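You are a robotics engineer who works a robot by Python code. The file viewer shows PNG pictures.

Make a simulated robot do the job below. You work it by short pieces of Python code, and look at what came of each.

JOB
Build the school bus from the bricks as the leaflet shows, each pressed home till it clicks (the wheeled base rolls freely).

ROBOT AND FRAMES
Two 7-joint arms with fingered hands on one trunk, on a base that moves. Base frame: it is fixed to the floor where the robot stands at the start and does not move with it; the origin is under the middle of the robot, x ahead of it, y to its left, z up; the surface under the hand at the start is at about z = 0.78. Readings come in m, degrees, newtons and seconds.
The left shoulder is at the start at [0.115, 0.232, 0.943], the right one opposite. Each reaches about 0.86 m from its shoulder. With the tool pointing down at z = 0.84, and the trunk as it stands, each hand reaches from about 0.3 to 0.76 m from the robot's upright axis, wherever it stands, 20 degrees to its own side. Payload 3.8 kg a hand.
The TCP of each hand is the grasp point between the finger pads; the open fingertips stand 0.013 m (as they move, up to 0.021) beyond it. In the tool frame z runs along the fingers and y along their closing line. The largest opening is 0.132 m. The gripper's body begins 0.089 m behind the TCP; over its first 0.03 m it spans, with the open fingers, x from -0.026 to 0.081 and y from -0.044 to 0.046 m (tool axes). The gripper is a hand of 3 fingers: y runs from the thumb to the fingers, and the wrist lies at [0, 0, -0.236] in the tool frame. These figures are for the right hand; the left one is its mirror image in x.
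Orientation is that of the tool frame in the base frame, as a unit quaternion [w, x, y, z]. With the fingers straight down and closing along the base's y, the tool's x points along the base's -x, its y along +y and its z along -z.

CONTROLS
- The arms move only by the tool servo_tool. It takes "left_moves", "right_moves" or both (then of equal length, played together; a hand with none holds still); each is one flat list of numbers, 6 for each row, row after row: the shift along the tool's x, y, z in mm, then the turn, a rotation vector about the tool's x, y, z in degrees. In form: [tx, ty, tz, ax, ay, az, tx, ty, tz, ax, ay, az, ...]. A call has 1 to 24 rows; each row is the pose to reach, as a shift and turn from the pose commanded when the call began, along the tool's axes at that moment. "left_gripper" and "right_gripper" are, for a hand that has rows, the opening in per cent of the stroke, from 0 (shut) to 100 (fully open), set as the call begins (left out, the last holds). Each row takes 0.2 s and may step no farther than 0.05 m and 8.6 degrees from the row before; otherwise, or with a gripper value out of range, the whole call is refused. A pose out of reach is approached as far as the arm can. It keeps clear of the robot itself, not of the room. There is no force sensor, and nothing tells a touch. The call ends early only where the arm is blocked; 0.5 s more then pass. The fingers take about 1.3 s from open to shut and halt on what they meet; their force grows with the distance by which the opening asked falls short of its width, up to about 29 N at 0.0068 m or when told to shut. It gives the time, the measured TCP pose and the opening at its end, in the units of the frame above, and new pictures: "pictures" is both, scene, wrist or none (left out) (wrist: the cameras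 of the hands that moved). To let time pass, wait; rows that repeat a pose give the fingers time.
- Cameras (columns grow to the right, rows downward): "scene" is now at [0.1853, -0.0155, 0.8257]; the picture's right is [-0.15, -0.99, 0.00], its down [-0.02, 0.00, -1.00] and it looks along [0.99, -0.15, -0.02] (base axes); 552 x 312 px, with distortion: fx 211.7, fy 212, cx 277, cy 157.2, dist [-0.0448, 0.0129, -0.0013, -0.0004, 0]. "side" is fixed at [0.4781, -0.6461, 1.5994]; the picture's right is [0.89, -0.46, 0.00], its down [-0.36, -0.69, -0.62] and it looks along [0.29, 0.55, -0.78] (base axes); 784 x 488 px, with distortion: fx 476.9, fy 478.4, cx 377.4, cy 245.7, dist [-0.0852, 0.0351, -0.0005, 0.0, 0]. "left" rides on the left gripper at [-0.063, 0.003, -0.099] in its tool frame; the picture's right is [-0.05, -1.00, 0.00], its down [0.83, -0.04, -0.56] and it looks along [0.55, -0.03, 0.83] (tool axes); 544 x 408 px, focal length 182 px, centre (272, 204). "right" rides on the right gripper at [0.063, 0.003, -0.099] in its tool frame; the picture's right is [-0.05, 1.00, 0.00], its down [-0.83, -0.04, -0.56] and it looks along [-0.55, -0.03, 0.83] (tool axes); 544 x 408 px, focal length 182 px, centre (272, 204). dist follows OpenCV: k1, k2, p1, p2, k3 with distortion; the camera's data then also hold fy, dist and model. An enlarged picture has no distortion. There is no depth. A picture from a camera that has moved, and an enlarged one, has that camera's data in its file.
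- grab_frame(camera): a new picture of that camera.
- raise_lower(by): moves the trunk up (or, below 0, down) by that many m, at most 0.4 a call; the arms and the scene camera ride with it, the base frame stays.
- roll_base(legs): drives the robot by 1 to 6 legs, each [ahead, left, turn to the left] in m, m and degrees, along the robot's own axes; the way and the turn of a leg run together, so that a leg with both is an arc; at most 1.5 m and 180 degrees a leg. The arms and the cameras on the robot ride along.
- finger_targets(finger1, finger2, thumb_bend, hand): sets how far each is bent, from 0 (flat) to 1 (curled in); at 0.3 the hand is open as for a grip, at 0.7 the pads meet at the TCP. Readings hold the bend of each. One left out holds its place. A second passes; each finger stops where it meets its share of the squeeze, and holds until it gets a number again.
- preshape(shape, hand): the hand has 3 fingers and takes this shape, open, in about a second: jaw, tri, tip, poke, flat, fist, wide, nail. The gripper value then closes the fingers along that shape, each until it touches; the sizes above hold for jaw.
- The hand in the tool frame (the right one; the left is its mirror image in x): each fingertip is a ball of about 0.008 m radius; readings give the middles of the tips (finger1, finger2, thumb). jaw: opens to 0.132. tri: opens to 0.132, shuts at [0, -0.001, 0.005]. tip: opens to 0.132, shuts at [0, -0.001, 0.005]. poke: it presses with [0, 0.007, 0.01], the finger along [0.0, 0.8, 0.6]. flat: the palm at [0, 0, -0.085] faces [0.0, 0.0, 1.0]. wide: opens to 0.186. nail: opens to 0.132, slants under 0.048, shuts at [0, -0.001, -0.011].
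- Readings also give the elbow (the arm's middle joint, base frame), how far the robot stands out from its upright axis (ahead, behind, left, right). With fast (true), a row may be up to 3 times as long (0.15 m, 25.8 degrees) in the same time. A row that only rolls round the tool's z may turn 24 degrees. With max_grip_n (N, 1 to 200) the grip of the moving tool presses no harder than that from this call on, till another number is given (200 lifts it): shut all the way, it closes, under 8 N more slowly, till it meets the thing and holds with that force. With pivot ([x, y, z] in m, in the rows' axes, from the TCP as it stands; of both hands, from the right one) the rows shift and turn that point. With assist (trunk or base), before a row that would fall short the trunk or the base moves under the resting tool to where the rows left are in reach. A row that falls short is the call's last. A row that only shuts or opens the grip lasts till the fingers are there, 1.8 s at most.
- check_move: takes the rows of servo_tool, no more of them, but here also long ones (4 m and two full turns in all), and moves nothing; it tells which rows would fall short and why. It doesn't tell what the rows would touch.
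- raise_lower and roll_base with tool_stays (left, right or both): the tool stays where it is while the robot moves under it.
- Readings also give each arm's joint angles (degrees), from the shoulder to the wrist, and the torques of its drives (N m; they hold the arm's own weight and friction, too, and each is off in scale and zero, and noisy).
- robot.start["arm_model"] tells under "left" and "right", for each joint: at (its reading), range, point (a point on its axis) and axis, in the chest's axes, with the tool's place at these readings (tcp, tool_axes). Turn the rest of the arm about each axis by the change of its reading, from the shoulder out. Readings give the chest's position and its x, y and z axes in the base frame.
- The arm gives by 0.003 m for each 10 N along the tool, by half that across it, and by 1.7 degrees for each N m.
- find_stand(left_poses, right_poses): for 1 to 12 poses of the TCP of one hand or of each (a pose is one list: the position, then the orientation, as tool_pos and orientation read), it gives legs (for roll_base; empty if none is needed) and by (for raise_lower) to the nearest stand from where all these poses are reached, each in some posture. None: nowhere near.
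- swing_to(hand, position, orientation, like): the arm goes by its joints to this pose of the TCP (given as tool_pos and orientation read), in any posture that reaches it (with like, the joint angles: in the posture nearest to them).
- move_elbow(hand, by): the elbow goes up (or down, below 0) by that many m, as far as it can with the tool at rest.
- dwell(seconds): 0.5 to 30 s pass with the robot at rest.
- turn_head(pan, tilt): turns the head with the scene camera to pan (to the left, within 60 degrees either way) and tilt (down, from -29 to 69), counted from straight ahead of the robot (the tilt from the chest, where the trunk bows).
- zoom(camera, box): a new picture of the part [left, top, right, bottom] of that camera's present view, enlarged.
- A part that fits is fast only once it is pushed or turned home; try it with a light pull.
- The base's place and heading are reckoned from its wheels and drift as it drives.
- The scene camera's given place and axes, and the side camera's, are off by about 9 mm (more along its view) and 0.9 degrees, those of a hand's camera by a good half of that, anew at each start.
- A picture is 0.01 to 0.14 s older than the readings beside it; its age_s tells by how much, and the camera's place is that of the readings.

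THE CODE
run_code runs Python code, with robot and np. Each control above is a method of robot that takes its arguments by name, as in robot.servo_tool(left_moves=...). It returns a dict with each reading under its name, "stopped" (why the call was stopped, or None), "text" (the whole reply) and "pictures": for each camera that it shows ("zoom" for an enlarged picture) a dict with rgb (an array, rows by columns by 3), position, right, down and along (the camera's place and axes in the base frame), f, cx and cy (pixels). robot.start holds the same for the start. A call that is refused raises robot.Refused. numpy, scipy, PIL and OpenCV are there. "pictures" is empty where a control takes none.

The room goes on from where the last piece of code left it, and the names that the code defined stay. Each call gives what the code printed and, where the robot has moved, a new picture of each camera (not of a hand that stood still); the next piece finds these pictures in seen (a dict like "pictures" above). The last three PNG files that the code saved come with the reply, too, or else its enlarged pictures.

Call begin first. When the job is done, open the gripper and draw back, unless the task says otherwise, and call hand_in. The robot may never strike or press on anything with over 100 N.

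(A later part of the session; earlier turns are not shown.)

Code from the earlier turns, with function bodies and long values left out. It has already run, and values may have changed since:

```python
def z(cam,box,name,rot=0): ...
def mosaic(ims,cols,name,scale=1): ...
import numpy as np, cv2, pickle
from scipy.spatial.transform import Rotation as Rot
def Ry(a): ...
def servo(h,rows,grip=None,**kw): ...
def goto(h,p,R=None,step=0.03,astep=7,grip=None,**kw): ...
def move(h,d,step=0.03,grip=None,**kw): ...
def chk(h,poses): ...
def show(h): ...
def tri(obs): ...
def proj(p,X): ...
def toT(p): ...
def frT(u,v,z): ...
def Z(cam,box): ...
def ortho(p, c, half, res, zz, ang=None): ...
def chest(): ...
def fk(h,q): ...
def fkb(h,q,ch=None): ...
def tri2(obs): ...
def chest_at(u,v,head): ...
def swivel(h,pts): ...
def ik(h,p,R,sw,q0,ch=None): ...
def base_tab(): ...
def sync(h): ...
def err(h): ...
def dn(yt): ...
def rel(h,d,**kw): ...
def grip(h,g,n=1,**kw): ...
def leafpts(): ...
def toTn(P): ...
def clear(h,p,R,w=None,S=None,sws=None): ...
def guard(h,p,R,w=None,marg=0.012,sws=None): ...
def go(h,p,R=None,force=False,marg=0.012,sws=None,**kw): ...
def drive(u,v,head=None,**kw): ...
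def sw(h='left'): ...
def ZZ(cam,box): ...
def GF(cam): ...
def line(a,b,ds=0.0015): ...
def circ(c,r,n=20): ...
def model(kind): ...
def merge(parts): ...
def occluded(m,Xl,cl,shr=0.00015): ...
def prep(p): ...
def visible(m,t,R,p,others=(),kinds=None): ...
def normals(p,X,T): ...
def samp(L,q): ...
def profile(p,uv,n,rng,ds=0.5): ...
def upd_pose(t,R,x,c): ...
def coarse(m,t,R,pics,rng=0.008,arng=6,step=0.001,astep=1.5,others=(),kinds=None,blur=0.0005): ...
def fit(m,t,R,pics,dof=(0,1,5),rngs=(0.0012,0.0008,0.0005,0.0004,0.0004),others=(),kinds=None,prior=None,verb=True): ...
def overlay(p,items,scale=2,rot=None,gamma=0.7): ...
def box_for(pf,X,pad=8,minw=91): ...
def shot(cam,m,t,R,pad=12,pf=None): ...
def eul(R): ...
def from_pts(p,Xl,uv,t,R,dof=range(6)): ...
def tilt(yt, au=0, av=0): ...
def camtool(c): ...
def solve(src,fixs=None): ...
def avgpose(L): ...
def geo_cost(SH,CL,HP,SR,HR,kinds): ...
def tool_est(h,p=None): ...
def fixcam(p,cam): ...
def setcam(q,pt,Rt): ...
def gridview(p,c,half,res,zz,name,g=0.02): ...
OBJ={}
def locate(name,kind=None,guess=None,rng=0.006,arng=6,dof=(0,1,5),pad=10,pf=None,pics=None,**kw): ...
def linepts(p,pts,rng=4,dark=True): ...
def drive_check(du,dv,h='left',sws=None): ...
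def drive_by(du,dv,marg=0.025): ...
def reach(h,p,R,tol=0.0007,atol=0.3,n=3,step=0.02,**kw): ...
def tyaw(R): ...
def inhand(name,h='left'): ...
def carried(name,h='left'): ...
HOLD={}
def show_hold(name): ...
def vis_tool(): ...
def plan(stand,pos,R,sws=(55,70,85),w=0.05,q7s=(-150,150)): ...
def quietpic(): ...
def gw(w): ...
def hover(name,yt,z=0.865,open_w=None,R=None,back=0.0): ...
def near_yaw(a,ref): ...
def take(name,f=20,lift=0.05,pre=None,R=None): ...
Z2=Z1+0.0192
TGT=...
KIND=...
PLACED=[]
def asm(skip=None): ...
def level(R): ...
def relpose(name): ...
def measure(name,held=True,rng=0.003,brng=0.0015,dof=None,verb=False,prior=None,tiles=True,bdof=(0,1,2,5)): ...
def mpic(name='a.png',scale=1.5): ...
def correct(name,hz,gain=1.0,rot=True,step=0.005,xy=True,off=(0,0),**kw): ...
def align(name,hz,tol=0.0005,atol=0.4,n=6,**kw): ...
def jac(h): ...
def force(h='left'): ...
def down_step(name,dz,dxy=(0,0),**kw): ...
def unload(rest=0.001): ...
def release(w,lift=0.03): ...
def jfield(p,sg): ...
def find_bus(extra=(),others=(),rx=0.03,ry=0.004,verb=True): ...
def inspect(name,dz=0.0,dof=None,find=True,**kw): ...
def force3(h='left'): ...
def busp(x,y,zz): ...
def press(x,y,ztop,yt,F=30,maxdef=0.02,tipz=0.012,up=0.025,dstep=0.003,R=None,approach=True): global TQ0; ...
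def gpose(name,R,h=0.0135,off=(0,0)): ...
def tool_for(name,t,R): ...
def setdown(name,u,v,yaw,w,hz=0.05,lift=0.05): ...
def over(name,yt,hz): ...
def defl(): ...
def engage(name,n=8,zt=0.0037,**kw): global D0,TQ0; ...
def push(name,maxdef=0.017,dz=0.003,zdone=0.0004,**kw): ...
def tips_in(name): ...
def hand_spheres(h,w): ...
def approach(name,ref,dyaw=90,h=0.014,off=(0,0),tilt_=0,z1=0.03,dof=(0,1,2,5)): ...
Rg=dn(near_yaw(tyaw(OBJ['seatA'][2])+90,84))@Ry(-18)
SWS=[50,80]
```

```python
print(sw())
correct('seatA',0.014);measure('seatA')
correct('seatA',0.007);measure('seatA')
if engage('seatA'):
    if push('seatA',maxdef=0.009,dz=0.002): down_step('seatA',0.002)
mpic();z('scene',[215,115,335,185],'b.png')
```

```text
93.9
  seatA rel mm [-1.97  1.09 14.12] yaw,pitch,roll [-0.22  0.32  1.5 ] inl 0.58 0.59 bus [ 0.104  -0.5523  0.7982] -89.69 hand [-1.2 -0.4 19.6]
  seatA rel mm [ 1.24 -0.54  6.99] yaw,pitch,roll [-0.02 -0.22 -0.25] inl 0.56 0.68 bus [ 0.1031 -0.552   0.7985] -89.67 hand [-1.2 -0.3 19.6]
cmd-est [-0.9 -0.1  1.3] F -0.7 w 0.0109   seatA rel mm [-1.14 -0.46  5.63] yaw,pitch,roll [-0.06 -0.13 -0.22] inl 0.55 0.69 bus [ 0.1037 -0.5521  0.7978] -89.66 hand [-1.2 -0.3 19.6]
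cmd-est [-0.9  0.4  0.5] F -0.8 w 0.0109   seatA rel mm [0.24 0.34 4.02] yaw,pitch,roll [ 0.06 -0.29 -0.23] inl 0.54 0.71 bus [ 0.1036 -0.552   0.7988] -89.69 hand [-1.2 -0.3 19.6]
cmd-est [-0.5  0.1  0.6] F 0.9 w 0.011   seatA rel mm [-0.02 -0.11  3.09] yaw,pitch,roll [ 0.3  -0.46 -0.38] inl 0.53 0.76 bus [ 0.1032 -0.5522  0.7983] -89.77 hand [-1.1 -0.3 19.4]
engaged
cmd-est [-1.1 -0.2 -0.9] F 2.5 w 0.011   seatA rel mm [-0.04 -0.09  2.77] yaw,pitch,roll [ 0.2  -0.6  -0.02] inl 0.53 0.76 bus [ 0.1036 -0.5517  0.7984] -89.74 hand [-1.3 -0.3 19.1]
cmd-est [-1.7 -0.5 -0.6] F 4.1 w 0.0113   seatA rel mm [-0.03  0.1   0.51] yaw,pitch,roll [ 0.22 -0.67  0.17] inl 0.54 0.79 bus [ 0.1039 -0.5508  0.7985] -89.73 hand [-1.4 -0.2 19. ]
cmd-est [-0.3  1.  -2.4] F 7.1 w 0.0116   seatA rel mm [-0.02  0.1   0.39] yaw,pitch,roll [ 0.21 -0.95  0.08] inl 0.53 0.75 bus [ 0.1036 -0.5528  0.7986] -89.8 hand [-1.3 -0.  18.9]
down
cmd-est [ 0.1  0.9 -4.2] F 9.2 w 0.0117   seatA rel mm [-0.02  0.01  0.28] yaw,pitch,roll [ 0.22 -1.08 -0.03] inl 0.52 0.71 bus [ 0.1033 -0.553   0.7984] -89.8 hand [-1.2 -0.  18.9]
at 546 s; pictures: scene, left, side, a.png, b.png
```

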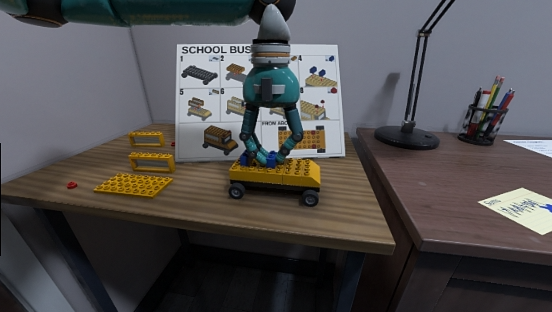

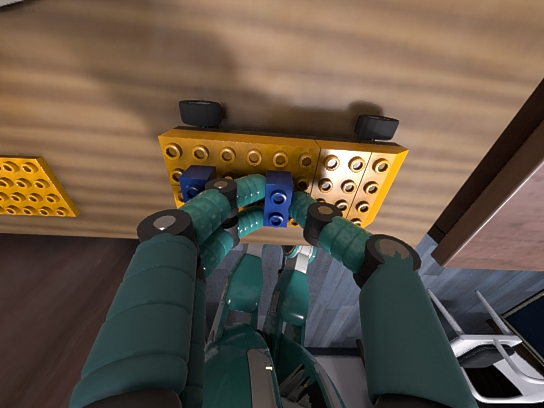

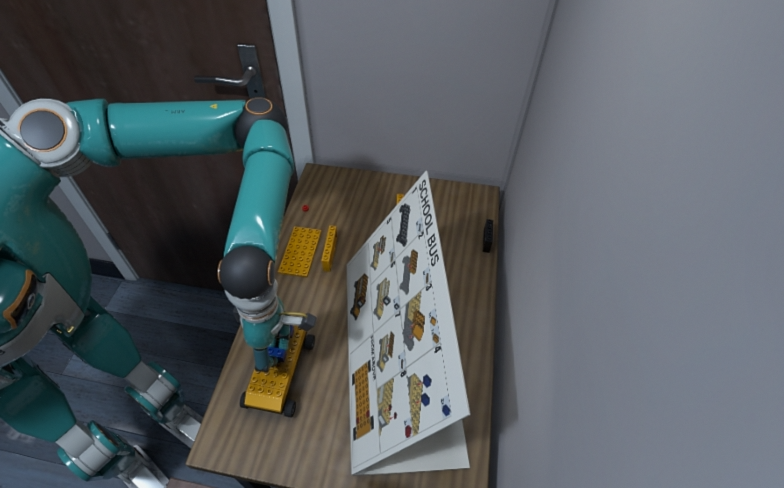

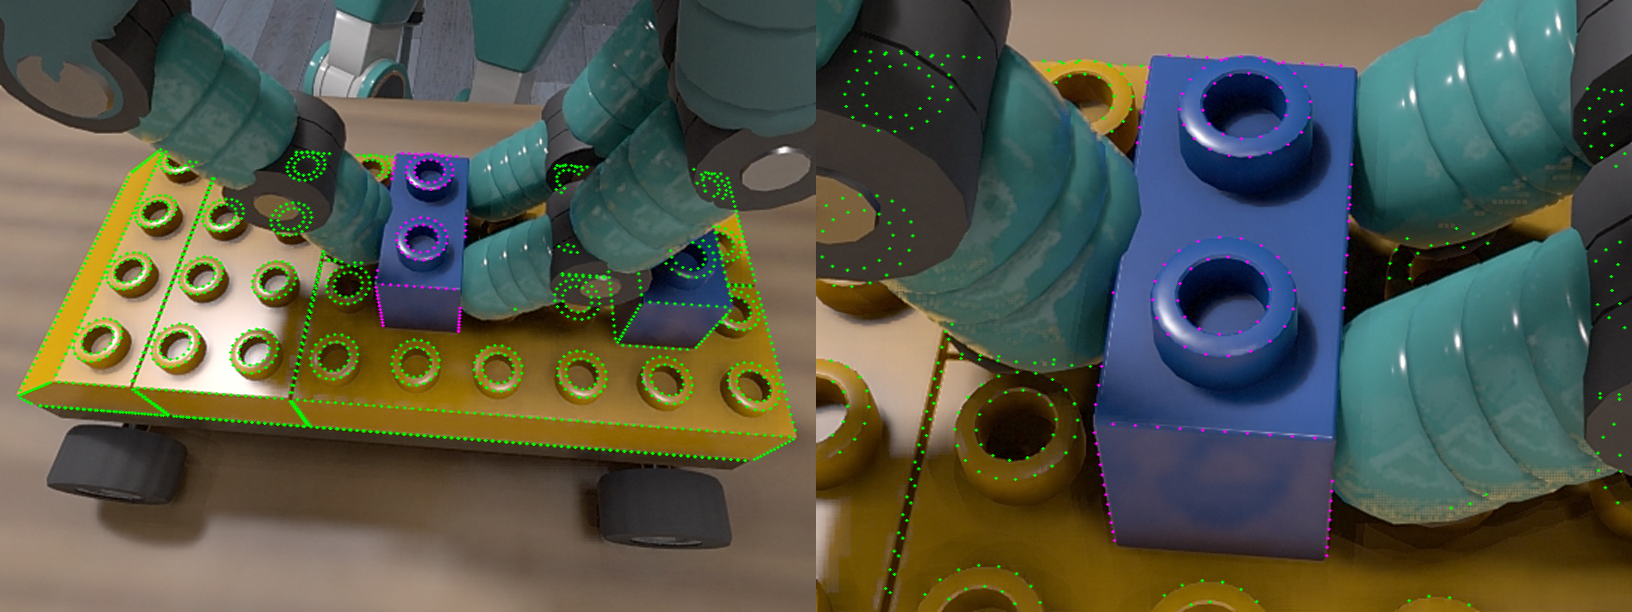

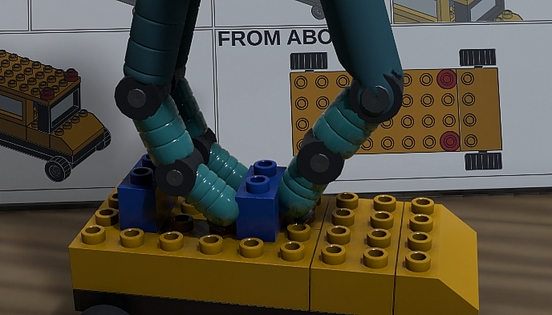

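```python
def release(w,lift=0.03,w0=None):
    unload()
    grip('left',gw(w-0.005 if w0 is None else w0));grip('left',gw(w))
    rel('left',[0,0,0.008],step=0.004,sws=SWS,quiet=True)
    rel('left',[0,0,lift-0.008],step=0.012,sws=SWS,hold=2)
SWS=[60,100];SBOX=[215,115,335,185]
release(0.025,lift=0.04,w0=0.02)
inspect('seatA');PLACED.append('seatA')
grip('left',0,max_grip_n=25)
ims=[]
for n in ('seatA','seatB'):
    go('left',busp(TGT[n][0],0,Z2+0.0192+0.035),dn(0),sws=SWS)
    find_bus()
    press(TGT[n][0],0.0,Z2+0.0192,0,F=15,maxdef=0.009,dstep=0.002);ims.append(press.pic)
mosaic(ims,2,'b.png',1.5)
go('left',busp(-0.02,0,Z2+0.065),dn(60),sws=SWS,grip=80)
go('left',busp(-0.02,0.02,Z2+0.055),dn(90),sws=SWS,hold=2)
find_bus()
for n in ('seatA','seatB'): inspect(n,find=False)
mpic()
```

```text
width 0.02 tips [[-0.0126, 0.0167, 0.0043], [0.0121, 0.0177, 0.0049], [-0.0003, -0.0183, 0.0037]]
width 0.0275 tips [[-0.0124, 0.021, 0.0055], [0.0126, 0.0206, 0.0058], [-0.0005, -0.0219, 0.0036]]
left at [ 0.102  -0.5425  0.8892] err [1.2 2.1 0.6] [-0.07  0.11  0.08] elb [ 0.03 -0.26  1.12] J [ 77  71 -54 110 -93  93  -8]
  bus [ 0.1036 -0.5477  0.7989] -89.72 moved [-5.3  0.3  0.6] score 0.69 next 0.38 inl 0.61
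  seatA rel mm [0.15 0.07 0.22] yaw,pitch,roll [ 0.45 -1.48  0.15] inl 0.62 0.77 bus [ 0.1036 -0.5478  0.799 ] -89.69 hand 
width 0.0 tips [[-0.0118, 0.0021, 0.0039], [0.0116, 0.0027, 0.0044], [0.0004, -0.0014, 0.0019]]
left at [ 0.1052 -0.5382  0.8835] err [ 2.2  0.3 -1.7] [-0.07 -0.22  0.18] elb [ 0.03 -0.25  1.12] J [ 76  72 -54 112 -94  92  -9]
  bus [ 0.1034 -0.5482  0.7987] -89.82 moved [ 0.4 -0.2 -0.4] score 0.70 next 0.39 inl 0.63
left at [ 0.1045 -0.5399  0.8737] off [ 1.  -0.4 -0.2] 0.44 n 2 elb [ 0.02 -0.25  1.11] J [ 75  71 -54 112 -96  90  -9]
press (z,deflection,F) [(2.6, 0.4, 0), (2.2, 2.0, 3), (1.1, 2.9, 4), (0.9, 4.7, 7), (-0.6, 5.2, 11), (0.5, 8.3, 17)] tips [[-0.0116, -0.0003, 0.0027], [0.0114, 0.0024, 0.0029], [-0.0003, -0.0004, 0.0009]]
left at [ 0.1039 -0.4923  0.8842] err [ 0.5 -0.4 -0.7] [ 0.   -0.36  0.18] elb [ 0.   -0.21  1.13] J [ 73  80 -53 115 -92  88 -13]
  bus [ 0.1031 -0.55    0.7988] -89.75 moved [ 1.7 -0.4  0.2] score 0.69 next 0.39 inl 0.61
left at [ 0.1022 -0.4933  0.8735] off [-0.1  0.8 -0.6] 0.4 n 1 elb [ 0.   -0.21  1.13] J [ 72  80 -54 115 -93  87 -13]
press (z,deflection,F) [(1.5, 0.5, 0), (-0.0, 1.0, 2), (-0.4, 2.6, 5), (0.3, 5.3, 9), (0.3, 7.3, 11), (-0.4, 8.6, 15), (-0.6, 10.4, 19)] tips [[-0.0123, -0.0005, 0.0021], [0.0114, 0.0024, 0.0029], [-0.0003, -0.0004, 0.0009]]
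left at [ 0.1039 -0.5307  0.8959] err [ 0.3 -1.2  0.1] [-0.22 -0.05 -0.13] elb [ 0.02 -0.24  1.12] J [ 78  75 -53 113 -92  92  50]
left at [ 0.1242 -0.5296  0.8836] err [ 1.1 -0.6 -2.2] [-0.   -0.    0.19] elb [ 0.03 -0.24  1.11] J [ 77  73 -54 108 -94  91  77]
  bus [ 0.1045 -0.5511  0.7984] -89.7 moved [ 1.2  1.4 -0.4] score 0.63 next 0.37 inl 0.58
  seatA rel mm [-0.05  0.28 -0.39] yaw,pitch,roll [0.8  0.74 0.76] inl 0.63 0.72 bus [ 0.1044 -0.5511  0.7986] -89.71 hand 
  seatB rel mm [ 0.16 -0.12 -0.51] yaw,pitch,roll [ 0.24 -0.23 -0.29] inl 0.58 0.68 bus [ 0.1045 -0.5511  0.7986] -89.69 hand
at 580 s; pictures: scene, left, side, b.png, a.png
```

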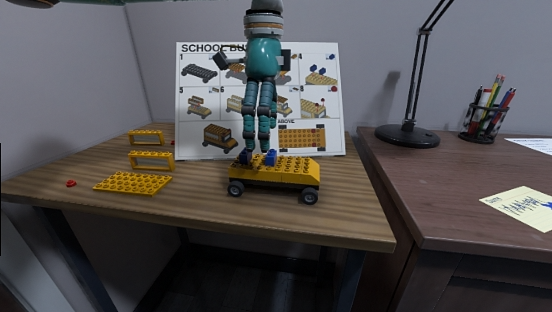

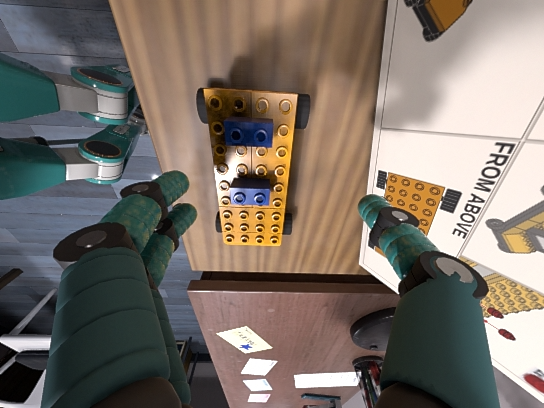

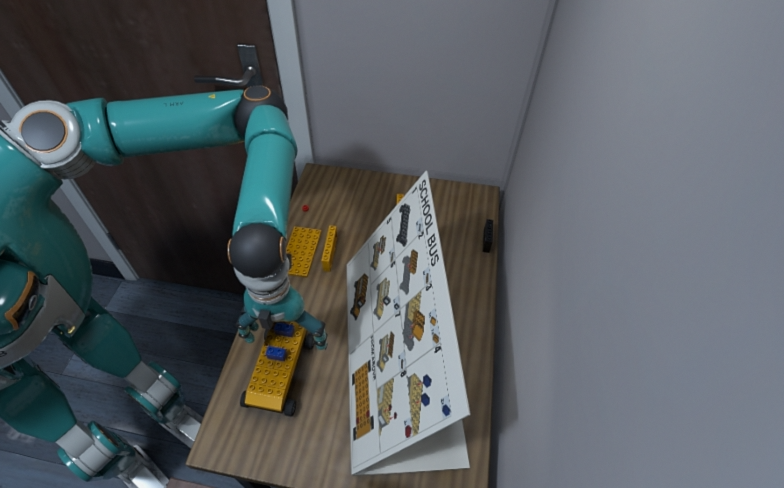

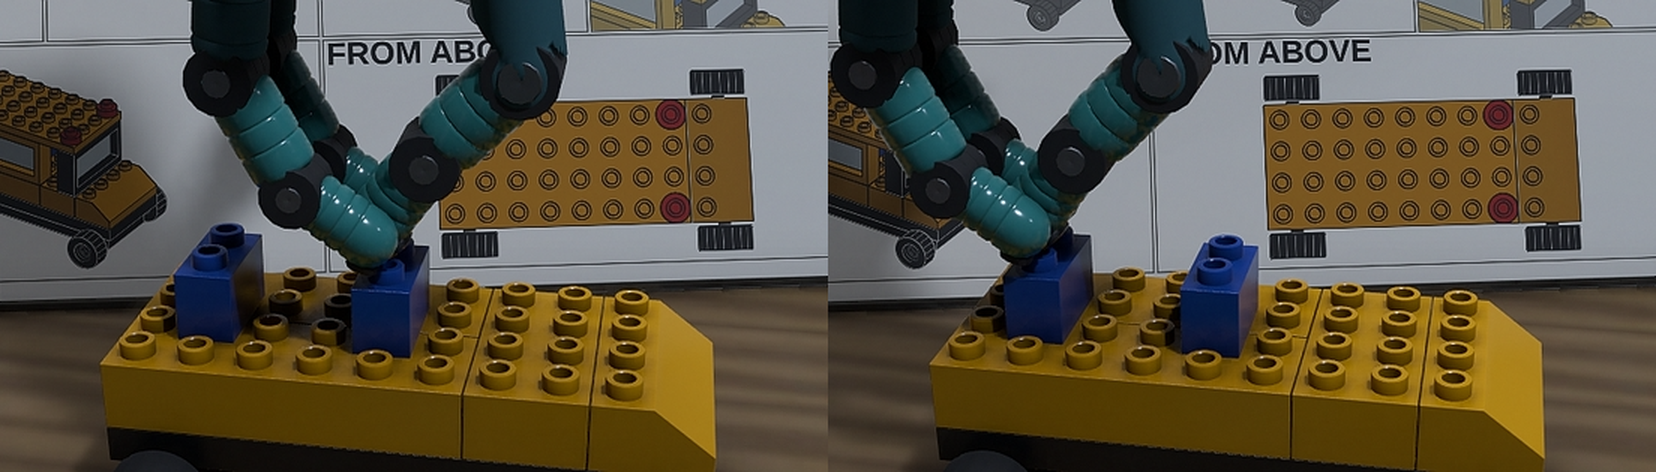

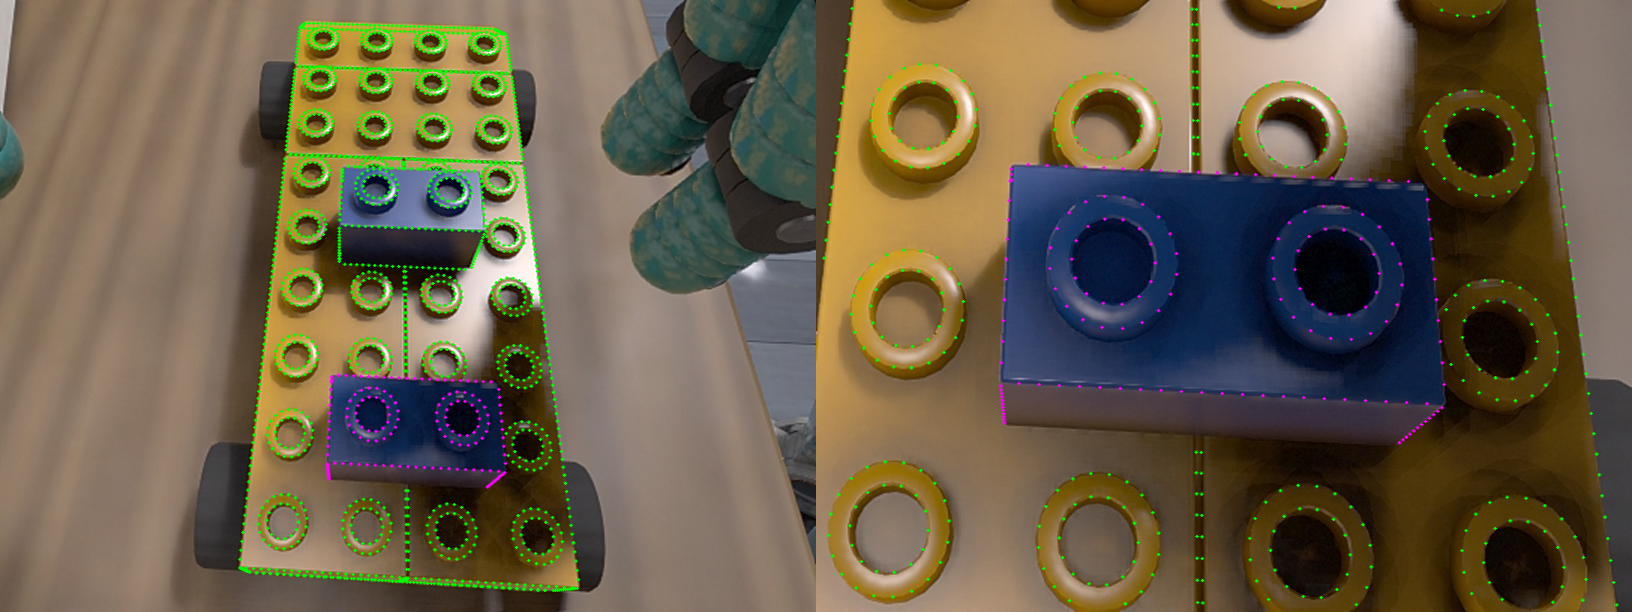

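```python
SWS=[55,80,95]
go('left',frT(0.11,-0.45,0.91),dn(92),sws=SWS,grip=gw(0.032))
go('left',frT(0.125,-0.265,0.88),dn(95),sws=SWS,hold=2);print(sw())
locate('winB',rng=0.008,dof=(0,1,5)).save('b.png')
Rg=dn(95);print({k:round(float(v),3) for k,v in clear('left',gpose('winB',Rg,0.036),Rg,sws=SWS)[0].items()})
approach('winB',95,dyaw=0,h=0.0358,z1=0.025).save('a.png')
```

```text
left at [ 0.1103 -0.4489  0.9114] err [0.9 0.7 1.4] [-0.2  -0.11 -0.02] elb [-0.02 -0.18  1.16] J [ 70  89 -48 116 -87  88  72]
left at [ 0.1244 -0.2633  0.8804] err [0.5 1.8 0.4] [-0.04 -0.16  0.21] elb [-0.11 -0.13  1.24] J [ 51 114 -54 108 -74  64  42]
59.4
fit win n 344/499 med 0.20 inl 0.67 sd(mm,mrad) [0.03 0.04 1.02]
   winB [ 0.1281 -0.2675  0.7793] [-85.36   0.     0.  ]
{'hand-wall': 0.22, 'hand-back': 0.338, 'hand-leaf': 0.028, 'hand-handle': 0.243, 'arm-wall': 0.065, 'arm-back': 0.357, 'arm-leaf': 0.138, 'arm-handle': 0.012}
fit win n 340/499 med 0.20 inl 0.65 sd(mm,mrad) [0.04 0.08 0.19 1.04]
   winB [ 0.1282 -0.2676  0.7792] [-85.37   0.     0.  ]
Traceback (most recent call last):
  File "code77", line 6, in <module>
    approach('winB',95,dyaw=0,h=0.0358,z1=0.025).save('a.png')
    ~~~~~~~~^^^^^^^^^^^^^^^^^^^^^^^^^^^^^^^^^^^^
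  File "code68", line 12, in approach
    reach('left',gpose(name,Rg,h,off)+[0,0,z1],Rg,tol=0.0015,n=2)
    ~~~~~^^^^^^^^^^^^^^^^^^^^^^^^^^^^^^^^^^^^^^^^^^^^^^^^^^^^^^^^
RuntimeError: guard: {'arm-handle': np.float64(0.017)}
at 583 s; pictures: scene, left, side, b.png
```

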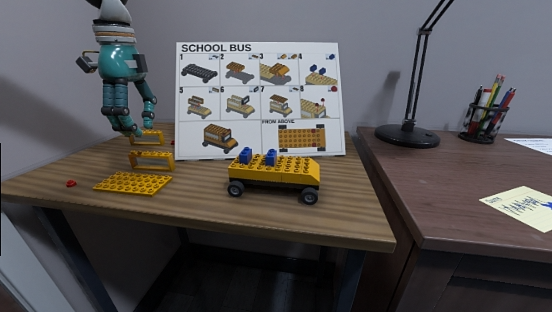

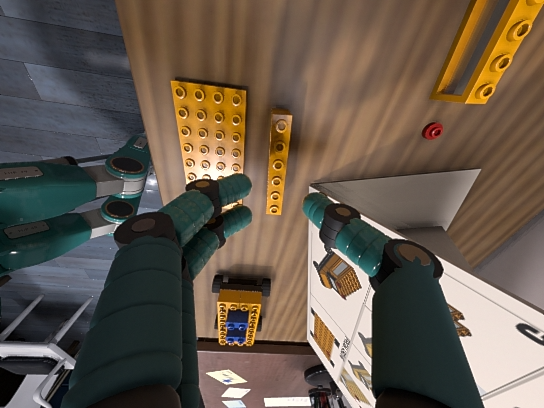

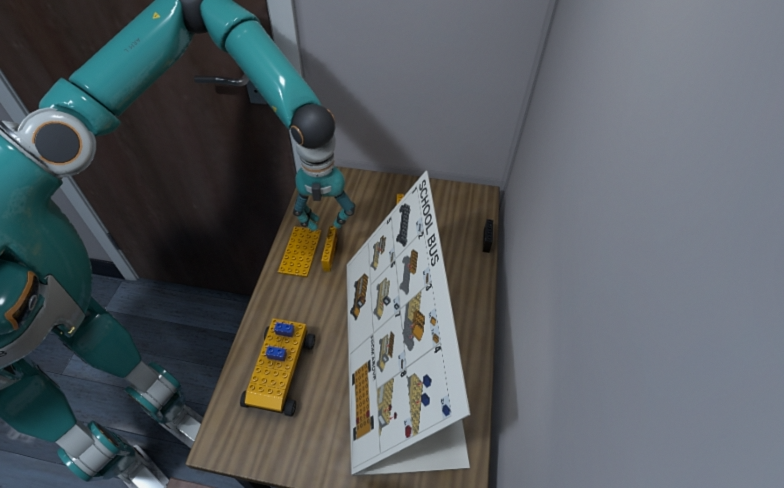

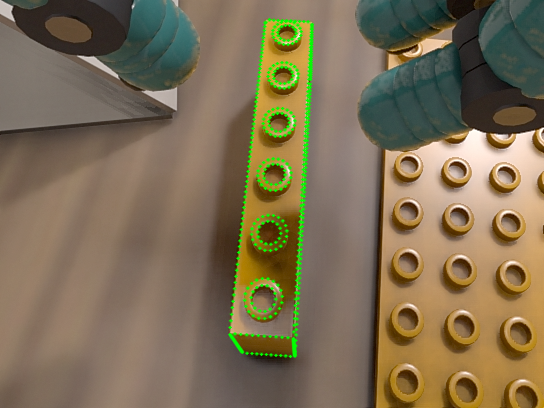

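```python
SWS=[45,75]
approach('winB',95,dyaw=0,h=0.0358,z1=0.025).save('b.png')
take('winB',f=10,lift=0.05,pre=0.022).resize((1088,816)).save('a.png');tips_in('winB')
```

```text
fit win n 349/499 med 0.21 inl 0.66 sd(mm,mrad) [0.04 0.08 0.19 1.03]
   winB [ 0.1282 -0.2676  0.7792] [-85.36   0.     0.  ]
left at [ 0.1279 -0.2675  0.8463] off [-0.2  0.2  1.2] 0.11 n 2 elb [-0.1  -0.13  1.22] J [ 49 110 -55 107 -78  61  43]
fit win n 386/496 med 0.17 inl 0.75 sd(mm,mrad) [0.04 0.07 0.16 0.8 ]
   winB [ 0.1282 -0.268   0.7796] [-85.36   0.     0.  ]
left at [ 0.1281 -0.2686  0.8205] off [-0.5 -0.4  0.2] 0.63 n 3 elb [-0.09 -0.13  1.21] J [ 47 108 -56 106 -80  58  44]
fit win n 369/494 med 0.24 inl 0.70 sd(mm,mrad) [0.04 0.07 0.12 0.85]
   winB [ 0.1283 -0.268   0.7795] [-85.23   0.     0.  ]
tips [array([-11.9, -24.4,  35.8]), array([ 12.3, -22.5,  35.7]), array([ 1. , 24.9, 37. ])] cmd-est [-0.7 -1.1 -0.3]
width 0.0222 tips [[-0.0116, 0.0191, 0.0051], [0.0123, 0.0188, 0.0061], [-0.0002, -0.0223, 0.0058]]
width 0.0106 tips [[-0.0119, 0.0138, 0.0051], [0.0115, 0.0131, 0.0058], [0.0001, -0.0144, 0.0037]]
   in hand winB [-0.9 -0.3 41. ] [179.65   0.41  -0.02]
left at [ 0.1281 -0.2681  0.8703] err [1.  1.5 0. ] [-0.17  0.01  0.21] elb [-0.1  -0.13  1.23] J [ 50 113 -53 108 -75  63  42]
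width 0.0107
fit win n 275/390 med 0.18 inl 0.65 sd(mm,mrad) [0.11 0.12 0.12 2.49 2.74 1.2 ]
   winB [ 0.1298 -0.2684  0.8301] [-83.24  -0.32   2.7 ]
   in hand winB [-0.8 -1.5 40.3] [-178.3     0.16    2.71]
tips [array([-11.7, -13.2,  35.8]), array([ 11.8, -13.3,  35.2]), array([ 1.2, 14.6, 35.9])] cmd-est [-0.7 -0.6 -0.1]
at 593 s; pictures: scene, left, side, b.png, a.png
```

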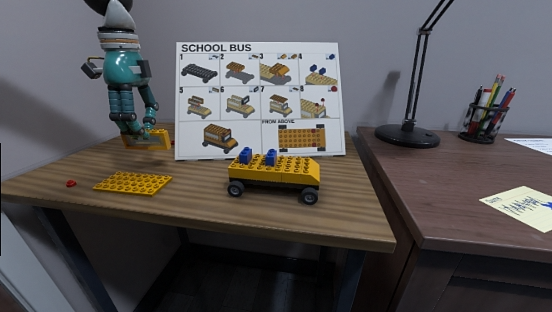

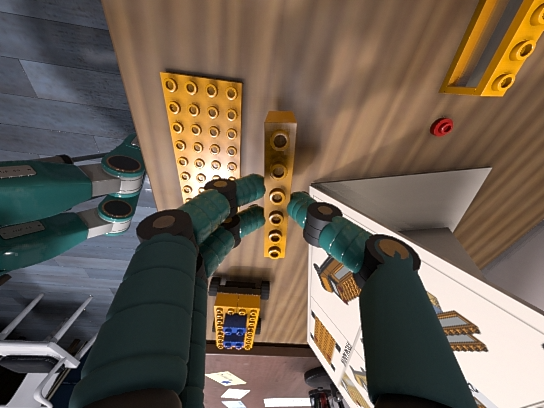

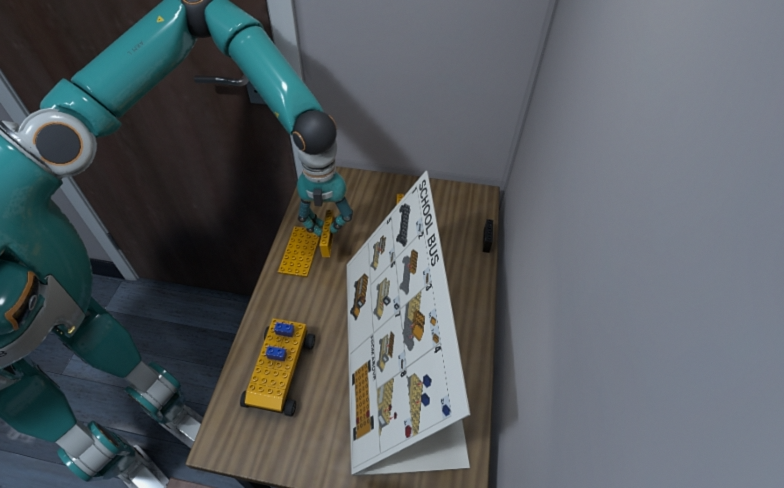

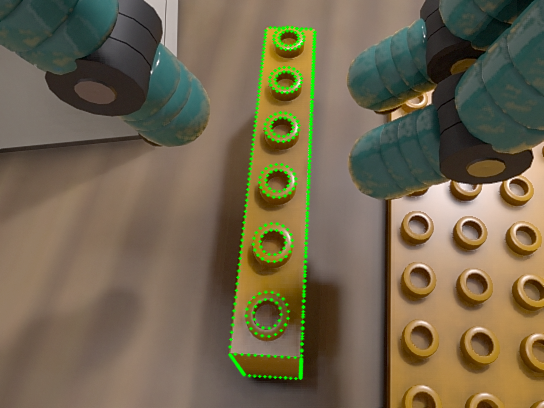

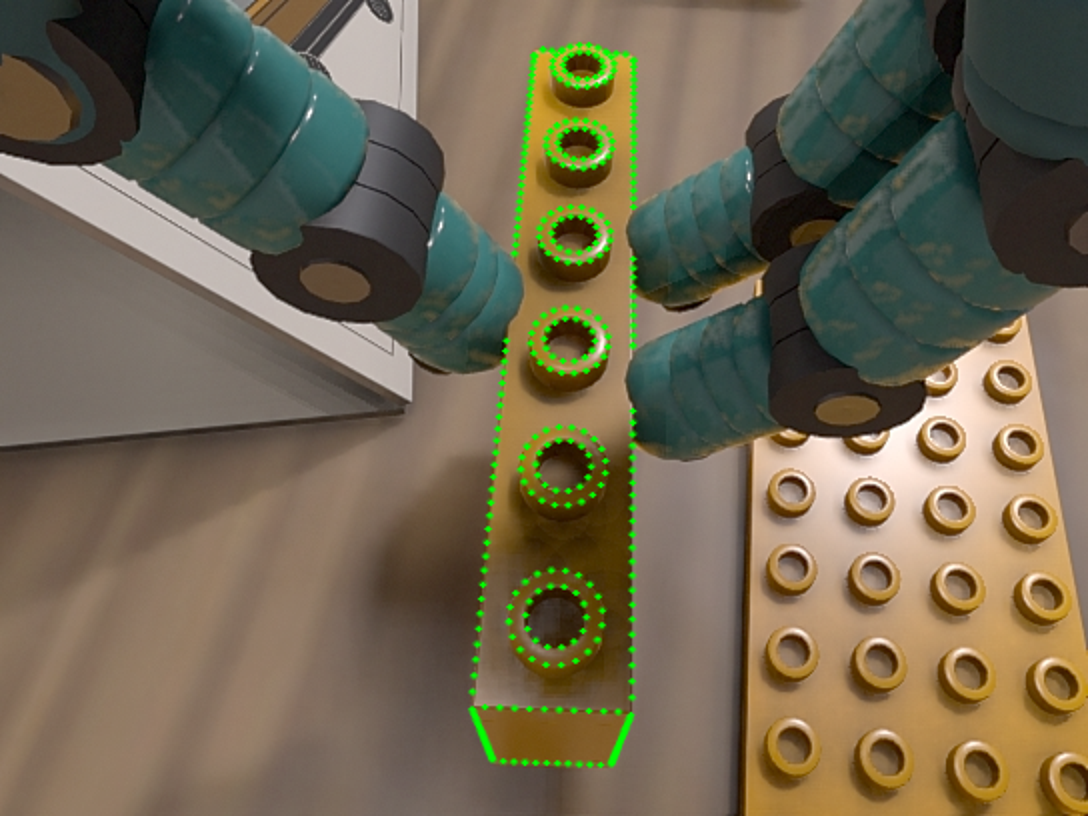

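```python
go('left',frT(0.09,-0.30,0.915),sws=SWS)
SWS=[55,95]
go('left',frT(0.08,-0.42,0.925),sws=SWS)
over('winB',90,0.045)
measure('winB');mpic('b.png')
correct('winB',0.03,off=(0,-0.003));measure('winB')
correct('winB',0.016,off=(0,-0.003));measure('winB')
correct('winB',0.0075,off=(0,-0.0012));measure('winB')
ok=engage('winB')
mpic();z('scene',SBOX,'c.png')
```

```text
left at [ 0.0892 -0.2992  0.9137] err [-0.2  1.1 -1.3] [-0.06 -0.19  0.21] elb [-0.13 -0.12  1.26] J [ 57 119 -54 119 -73  66  50]
left at [ 0.0809 -0.4195  0.9246] err [ 1.  -0.2 -0.4] [-0.06 -0.19  0.21] elb [-0.05 -0.15  1.19] J [ 64  98 -44 123 -82  84  74]
left at [ 0.0796 -0.5192  0.9148] err [-0.5  1.2 -1.1] [0.08 0.01 0.13] elb [ 0.02 -0.23  1.13] J [ 76  76 -49 116 -87  95  81]
  bus [ 0.1032 -0.5507  0.7984] -89.74 moved [-0.4 -1.3 -0.2] score 0.56 next 0.21 inl 0.57
  winB rel mm [-0.57 -0.63 43.72] yaw,pitch,roll [ 0.21  0.21 -0.07] inl 0.55 0.74 bus [ 0.1032 -0.5507  0.7984] -89.74 hand [-1.2 -1.4 39.9]
  winB rel mm [-0.06 -2.72 30.15] yaw,pitch,roll [-0.49  0.48 -0.74] inl 0.54 0.74 bus [ 0.1035 -0.5513  0.7991] -89.71 hand [-1.2 -1.1 40.1]
  winB rel mm [-1.77 -2.49 16.02] yaw,pitch,roll [-0.11  0.22 -0.79] inl 0.51 0.72 bus [ 0.1032 -0.5513  0.7982] -89.69 hand [-1.3 -0.9 40.2]
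  winB rel mm [0.42 0.01 7.35] yaw,pitch,roll [-0.07  0.05  0.33] inl 0.50 0.69 bus [ 0.1028 -0.5511  0.7987] -89.73 hand [-1.4 -0.9 40.1]
cmd-est [-0.5 -0.7  1.1] F 1.0 w 0.0102   winB rel mm [ 0.51 -0.02  6.33] yaw,pitch,roll [-0.1   0.01  0.31] inl 0.51 0.73 bus [ 0.1026 -0.551   0.7984] -89.72 hand [-1.3 -0.9 40.1]
cmd-est [-0.6 -0.6  1.3] F 0.6 w 0.0102   winB rel mm [ 0.51 -0.46  4.88] yaw,pitch,roll [-0.14  0.04  0.29] inl 0.52 0.75 bus [ 0.1032 -0.5507  0.7982] -89.69 hand [-1.4 -0.9 40.1]
cmd-est [ 0.1 -0.6  0.8] F 0.4 w 0.0102   winB rel mm [-0.13 -0.61  3.71] yaw,pitch,roll [-0.04 -0.23  0.43] inl 0.53 0.72 bus [ 0.1032 -0.5516  0.7983] -89.79 hand [-1.1 -1.  40.2]
cmd-est [-1.2 -0.9  0.4] F 3.5 w 0.0105   winB rel mm [ 0.26 -0.13  3.2 ] yaw,pitch,roll [ 0.04 -0.23 -0.85] inl 0.52 0.74 bus [ 0.1033 -0.5503  0.7982] -89.82 hand [-1.1 -0.3 39.6]
engaged
at 603 s; pictures: scene, left, side, b.png, a.png, c.png
```

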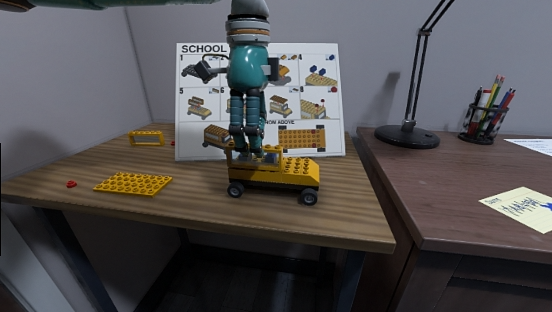

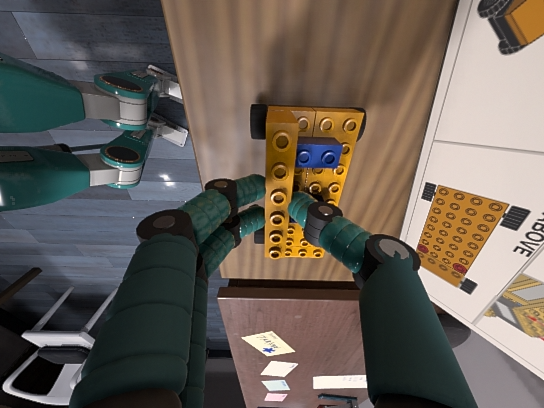

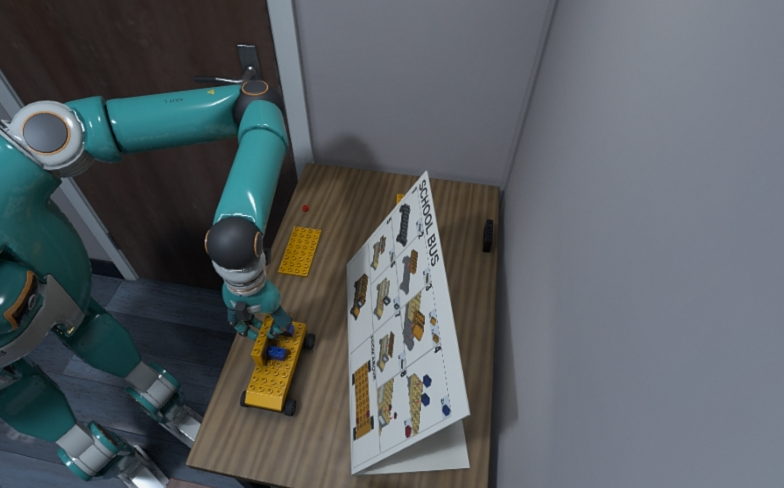

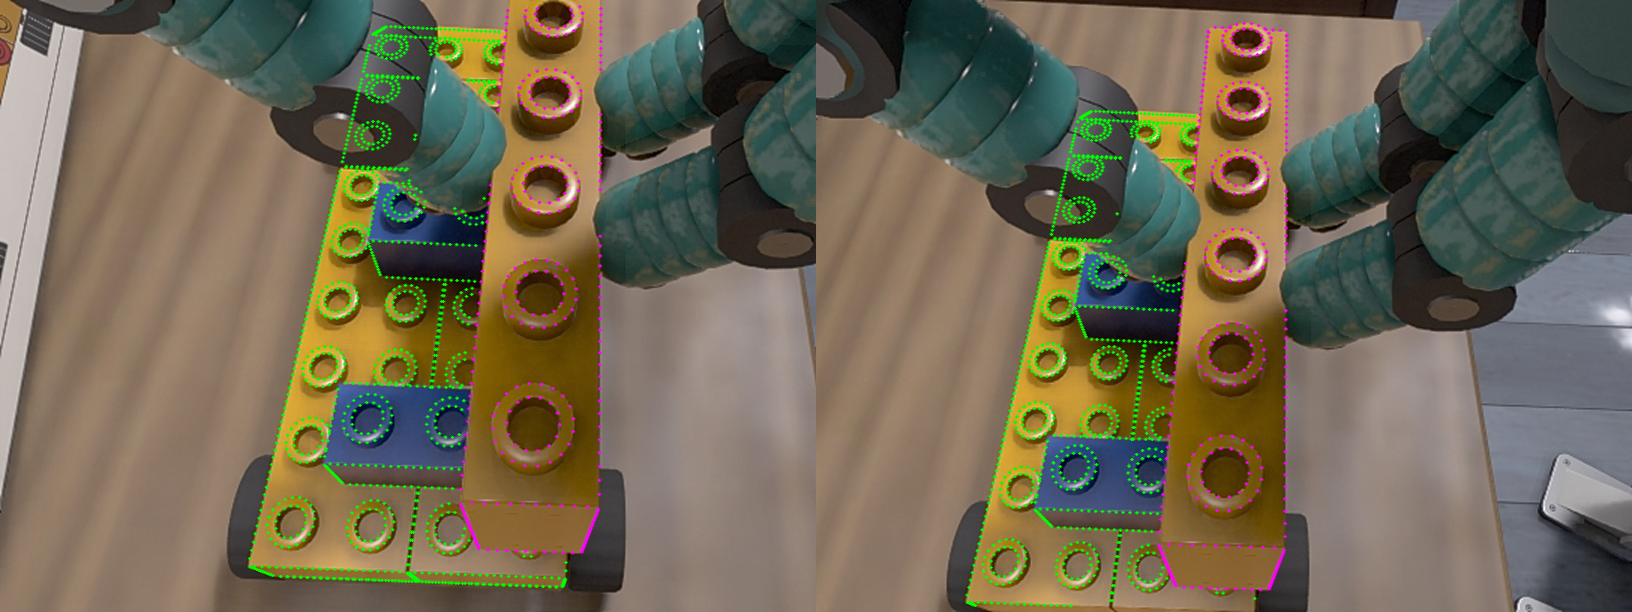

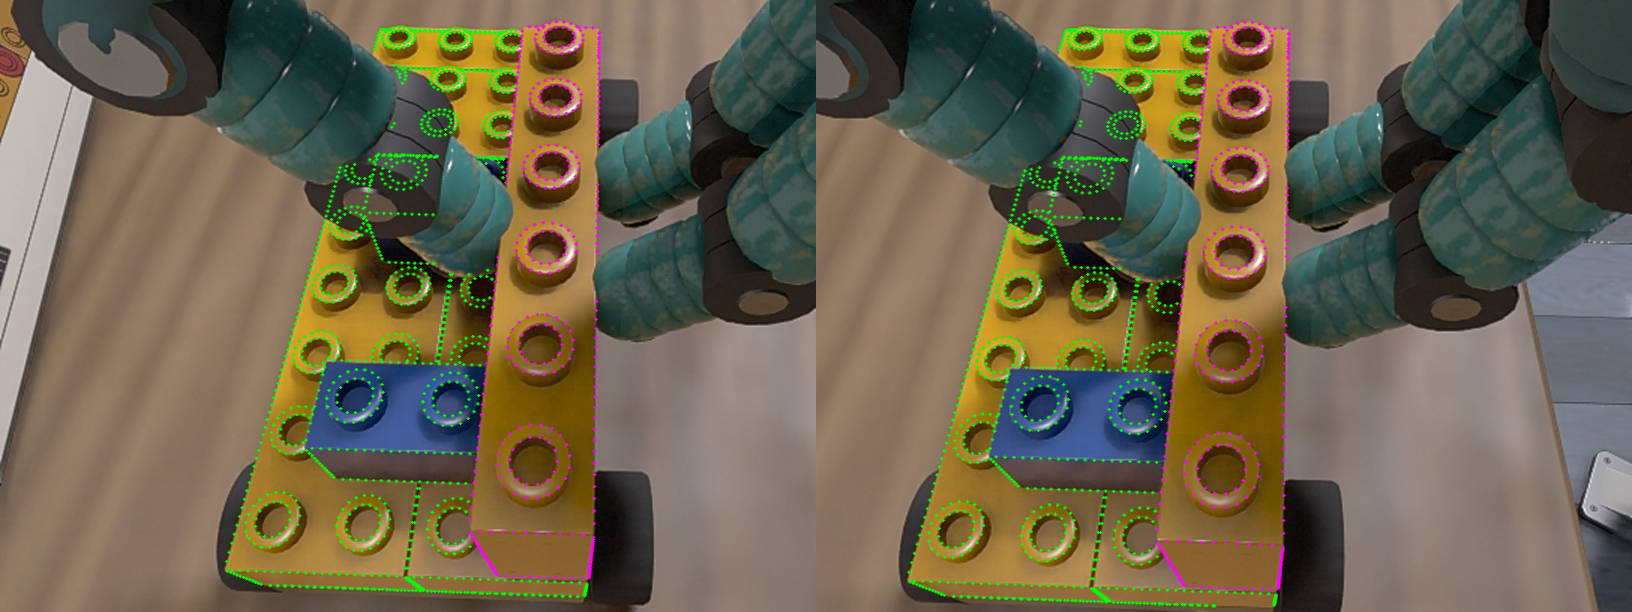

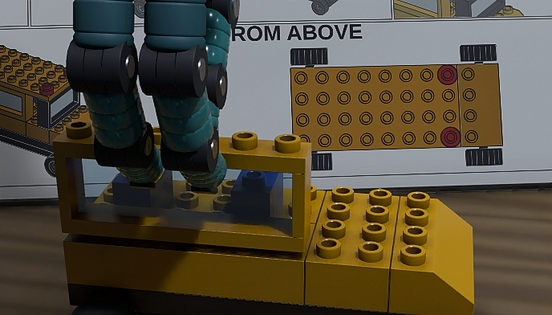

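```python
def push_tall(name,maxdef=0.013,dz=0.002,zdone=0.0004,H=0.036):
    d,Rl=relpose(name)
    for i in range(12):
        top=Rl[:,2]*H
        dxy=np.where(np.abs(top[:2])>0.0005,np.clip(-0.7*top[:2],-0.001,0.001),0)
        dxy[0]=0 if KIND[name]=='win' else dxy[0]
        d,Rl=down_step(name,dz,dxy)
        if d[2]<zdone: print('down');return True
        if defl()-D0>maxdef or np.abs(d[:2]).max()>0.001 or Rot.from_matrix(Rl).magnitude()>0.07 or HOLD[name][0][2]<0.0365: break
    return False
if push_tall('winB'): down_step('winB',0.002)
mpic();z('scene',SBOX,'c.png')
```

```text
cmd-est [ 0.6 -0.6 -1.9] F 4.8 w 0.0105   winB rel mm [ 0.25 -0.1   3.08] yaw,pitch,roll [-0.02 -0.33  1.07] inl 0.54 0.70 bus [ 0.1029 -0.5516  0.7988] -89.74 hand [-1.1 -1.4 39.5]
cmd-est [ 0.6  0.2 -3.3] F 8.2 w 0.0107   winB rel mm [ 0.19 -0.15  2.93] yaw,pitch,roll [-0.07 -0.32  0.34] inl 0.53 0.71 bus [ 0.1034 -0.5522  0.799 ] -89.64 hand [-1.2 -0.9 38.8]
cmd-est [ 1.4  0.8 -4.4] F 10.1 w 0.0108   winB rel mm [ 0.26 -0.12  2.81] yaw,pitch,roll [-0.01 -0.21 -0.12] inl 0.56 0.73 bus [ 0.1028 -0.5532  0.7985] -89.75 hand [-1.2 -0.7 38.6]
cmd-est [ 0.2  1.1 -5. ] F 13.0 w 0.0112   winB rel mm [ 0.27 -0.19  2.61] yaw,pitch,roll [-0.04 -0.06 -1.73] inl 0.54 0.73 bus [ 0.1032 -0.5526  0.7982] -89.69 hand [-1.2  0.2 37.8]
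cmd-est [0.1 0.1 0.9] F -0.1 w 0.0081   winB rel mm [ 0.72 -1.13 -6.21] yaw,pitch,roll [ 0.41  0.08 -2.32] inl 0.39 0.29 bus [ 0.1016 -0.551   0.7995] -88.88 hand [-1.   1.8 37.3]
down
cmd-est [-0.1 -0.   0.2] F -0.1 w 0.0074   winB rel mm [ 0.47 -0.41 -5.7 ] yaw,pitch,roll [ 0.33  2.11 -1.3 ] inl 0.55 0.29 bus [ 0.1016 -0.551   0.7991] -88.63 hand [-0.9  1.3 35.9]
at 610 s; pictures: scene, left, side, a.png, c.png
```

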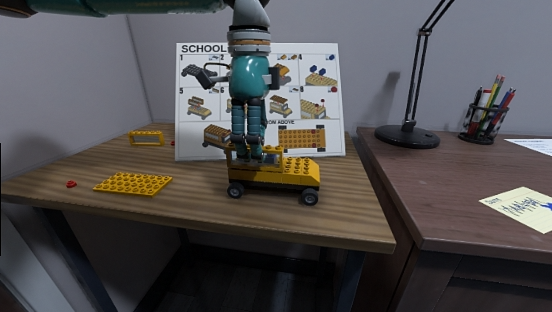

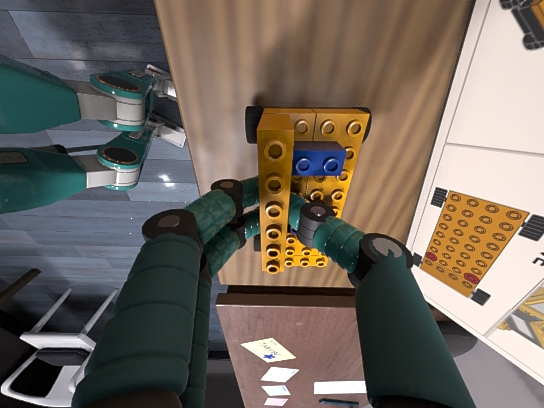

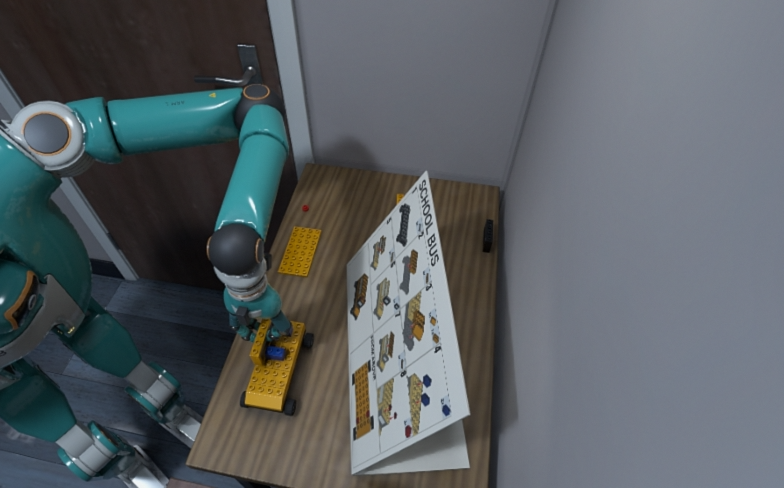

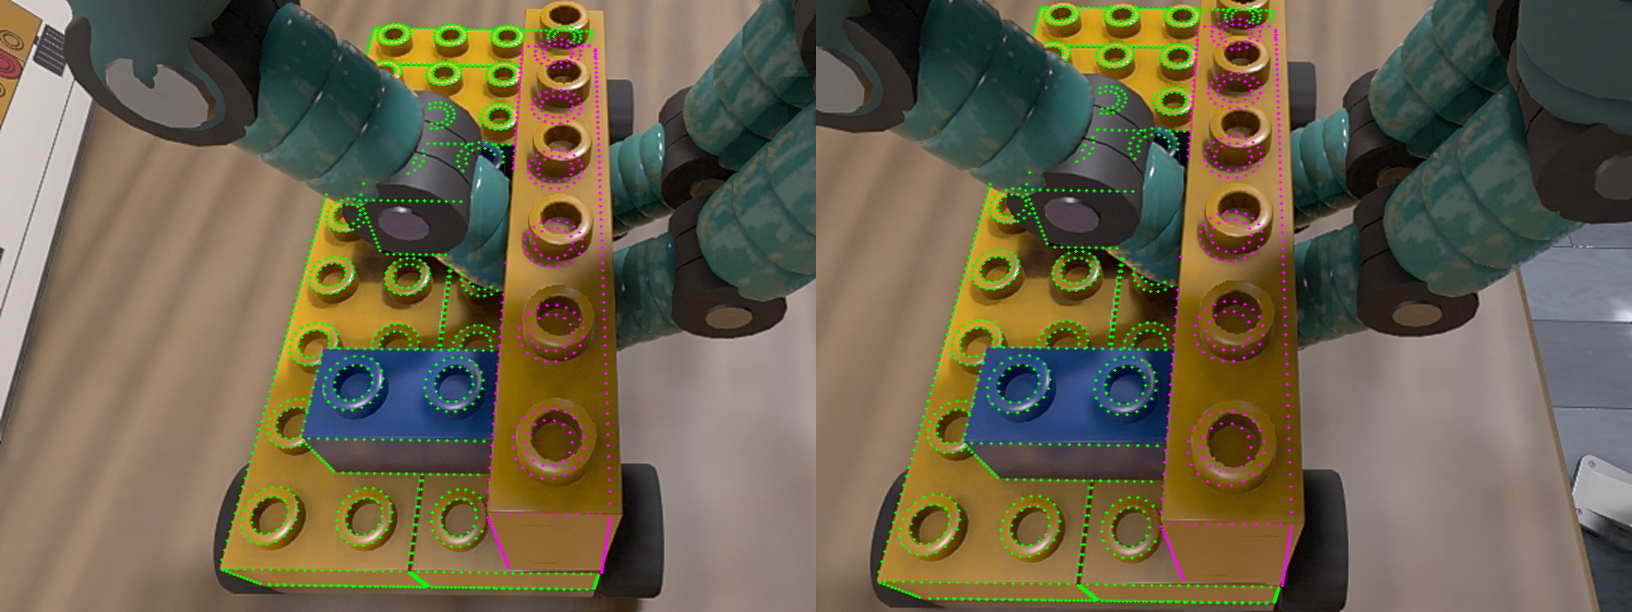

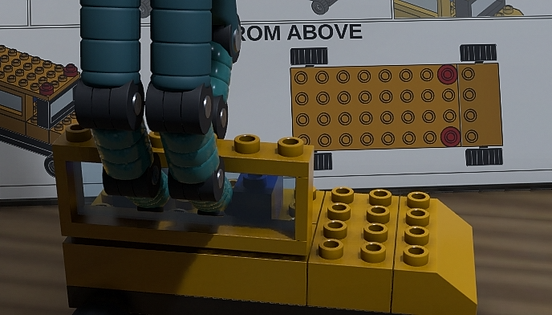

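```python
inspect('winB',dz=0.0027,find=False);tips_in('winB');mpic('b.png')
grip('left',gw(0.016));grip('left',gw(0.032))
inspect('winB',dz=0.0027,find=False);tips_in('winB');mpic()
```

```text
winB rel mm [ 0.24 -0.24  2.95] yaw,pitch,roll [0.15 0.39 0.47] inl 0.57 0.73 bus [ 0.1016 -0.551   0.7991] -88.63 hand 
tips [array([-11.9,  -7.2,  23. ]), array([12.4, -8. , 23.7]), array([ 1.5, 10.4, 25.3])] cmd-est [-0.1 -0.   0.2]
width 0.0153 tips [[-0.0118, 0.0147, 0.0045], [0.0124, 0.0151, 0.0056], [0.0003, -0.0161, 0.004]]
width 0.033 tips [[-0.012, 0.0239, 0.0051], [0.0121, 0.024, 0.0049], [0.0001, -0.0249, 0.0034]]
  winB rel mm [ 0.21 -0.13  2.72] yaw,pitch,roll [0.11 0.   0.51] inl 0.56 0.76 bus [ 0.1017 -0.551   0.7988] -88.52 hand 
tips [array([-12.5, -21.4,  23.3]), array([ 11.5, -22.6,  23.9]), array([ 1.9, 26.8, 23.9])] cmd-est [-0.3 -0.1  0. ]
at 612 s; pictures: scene, left, side, b.png, a.png
```

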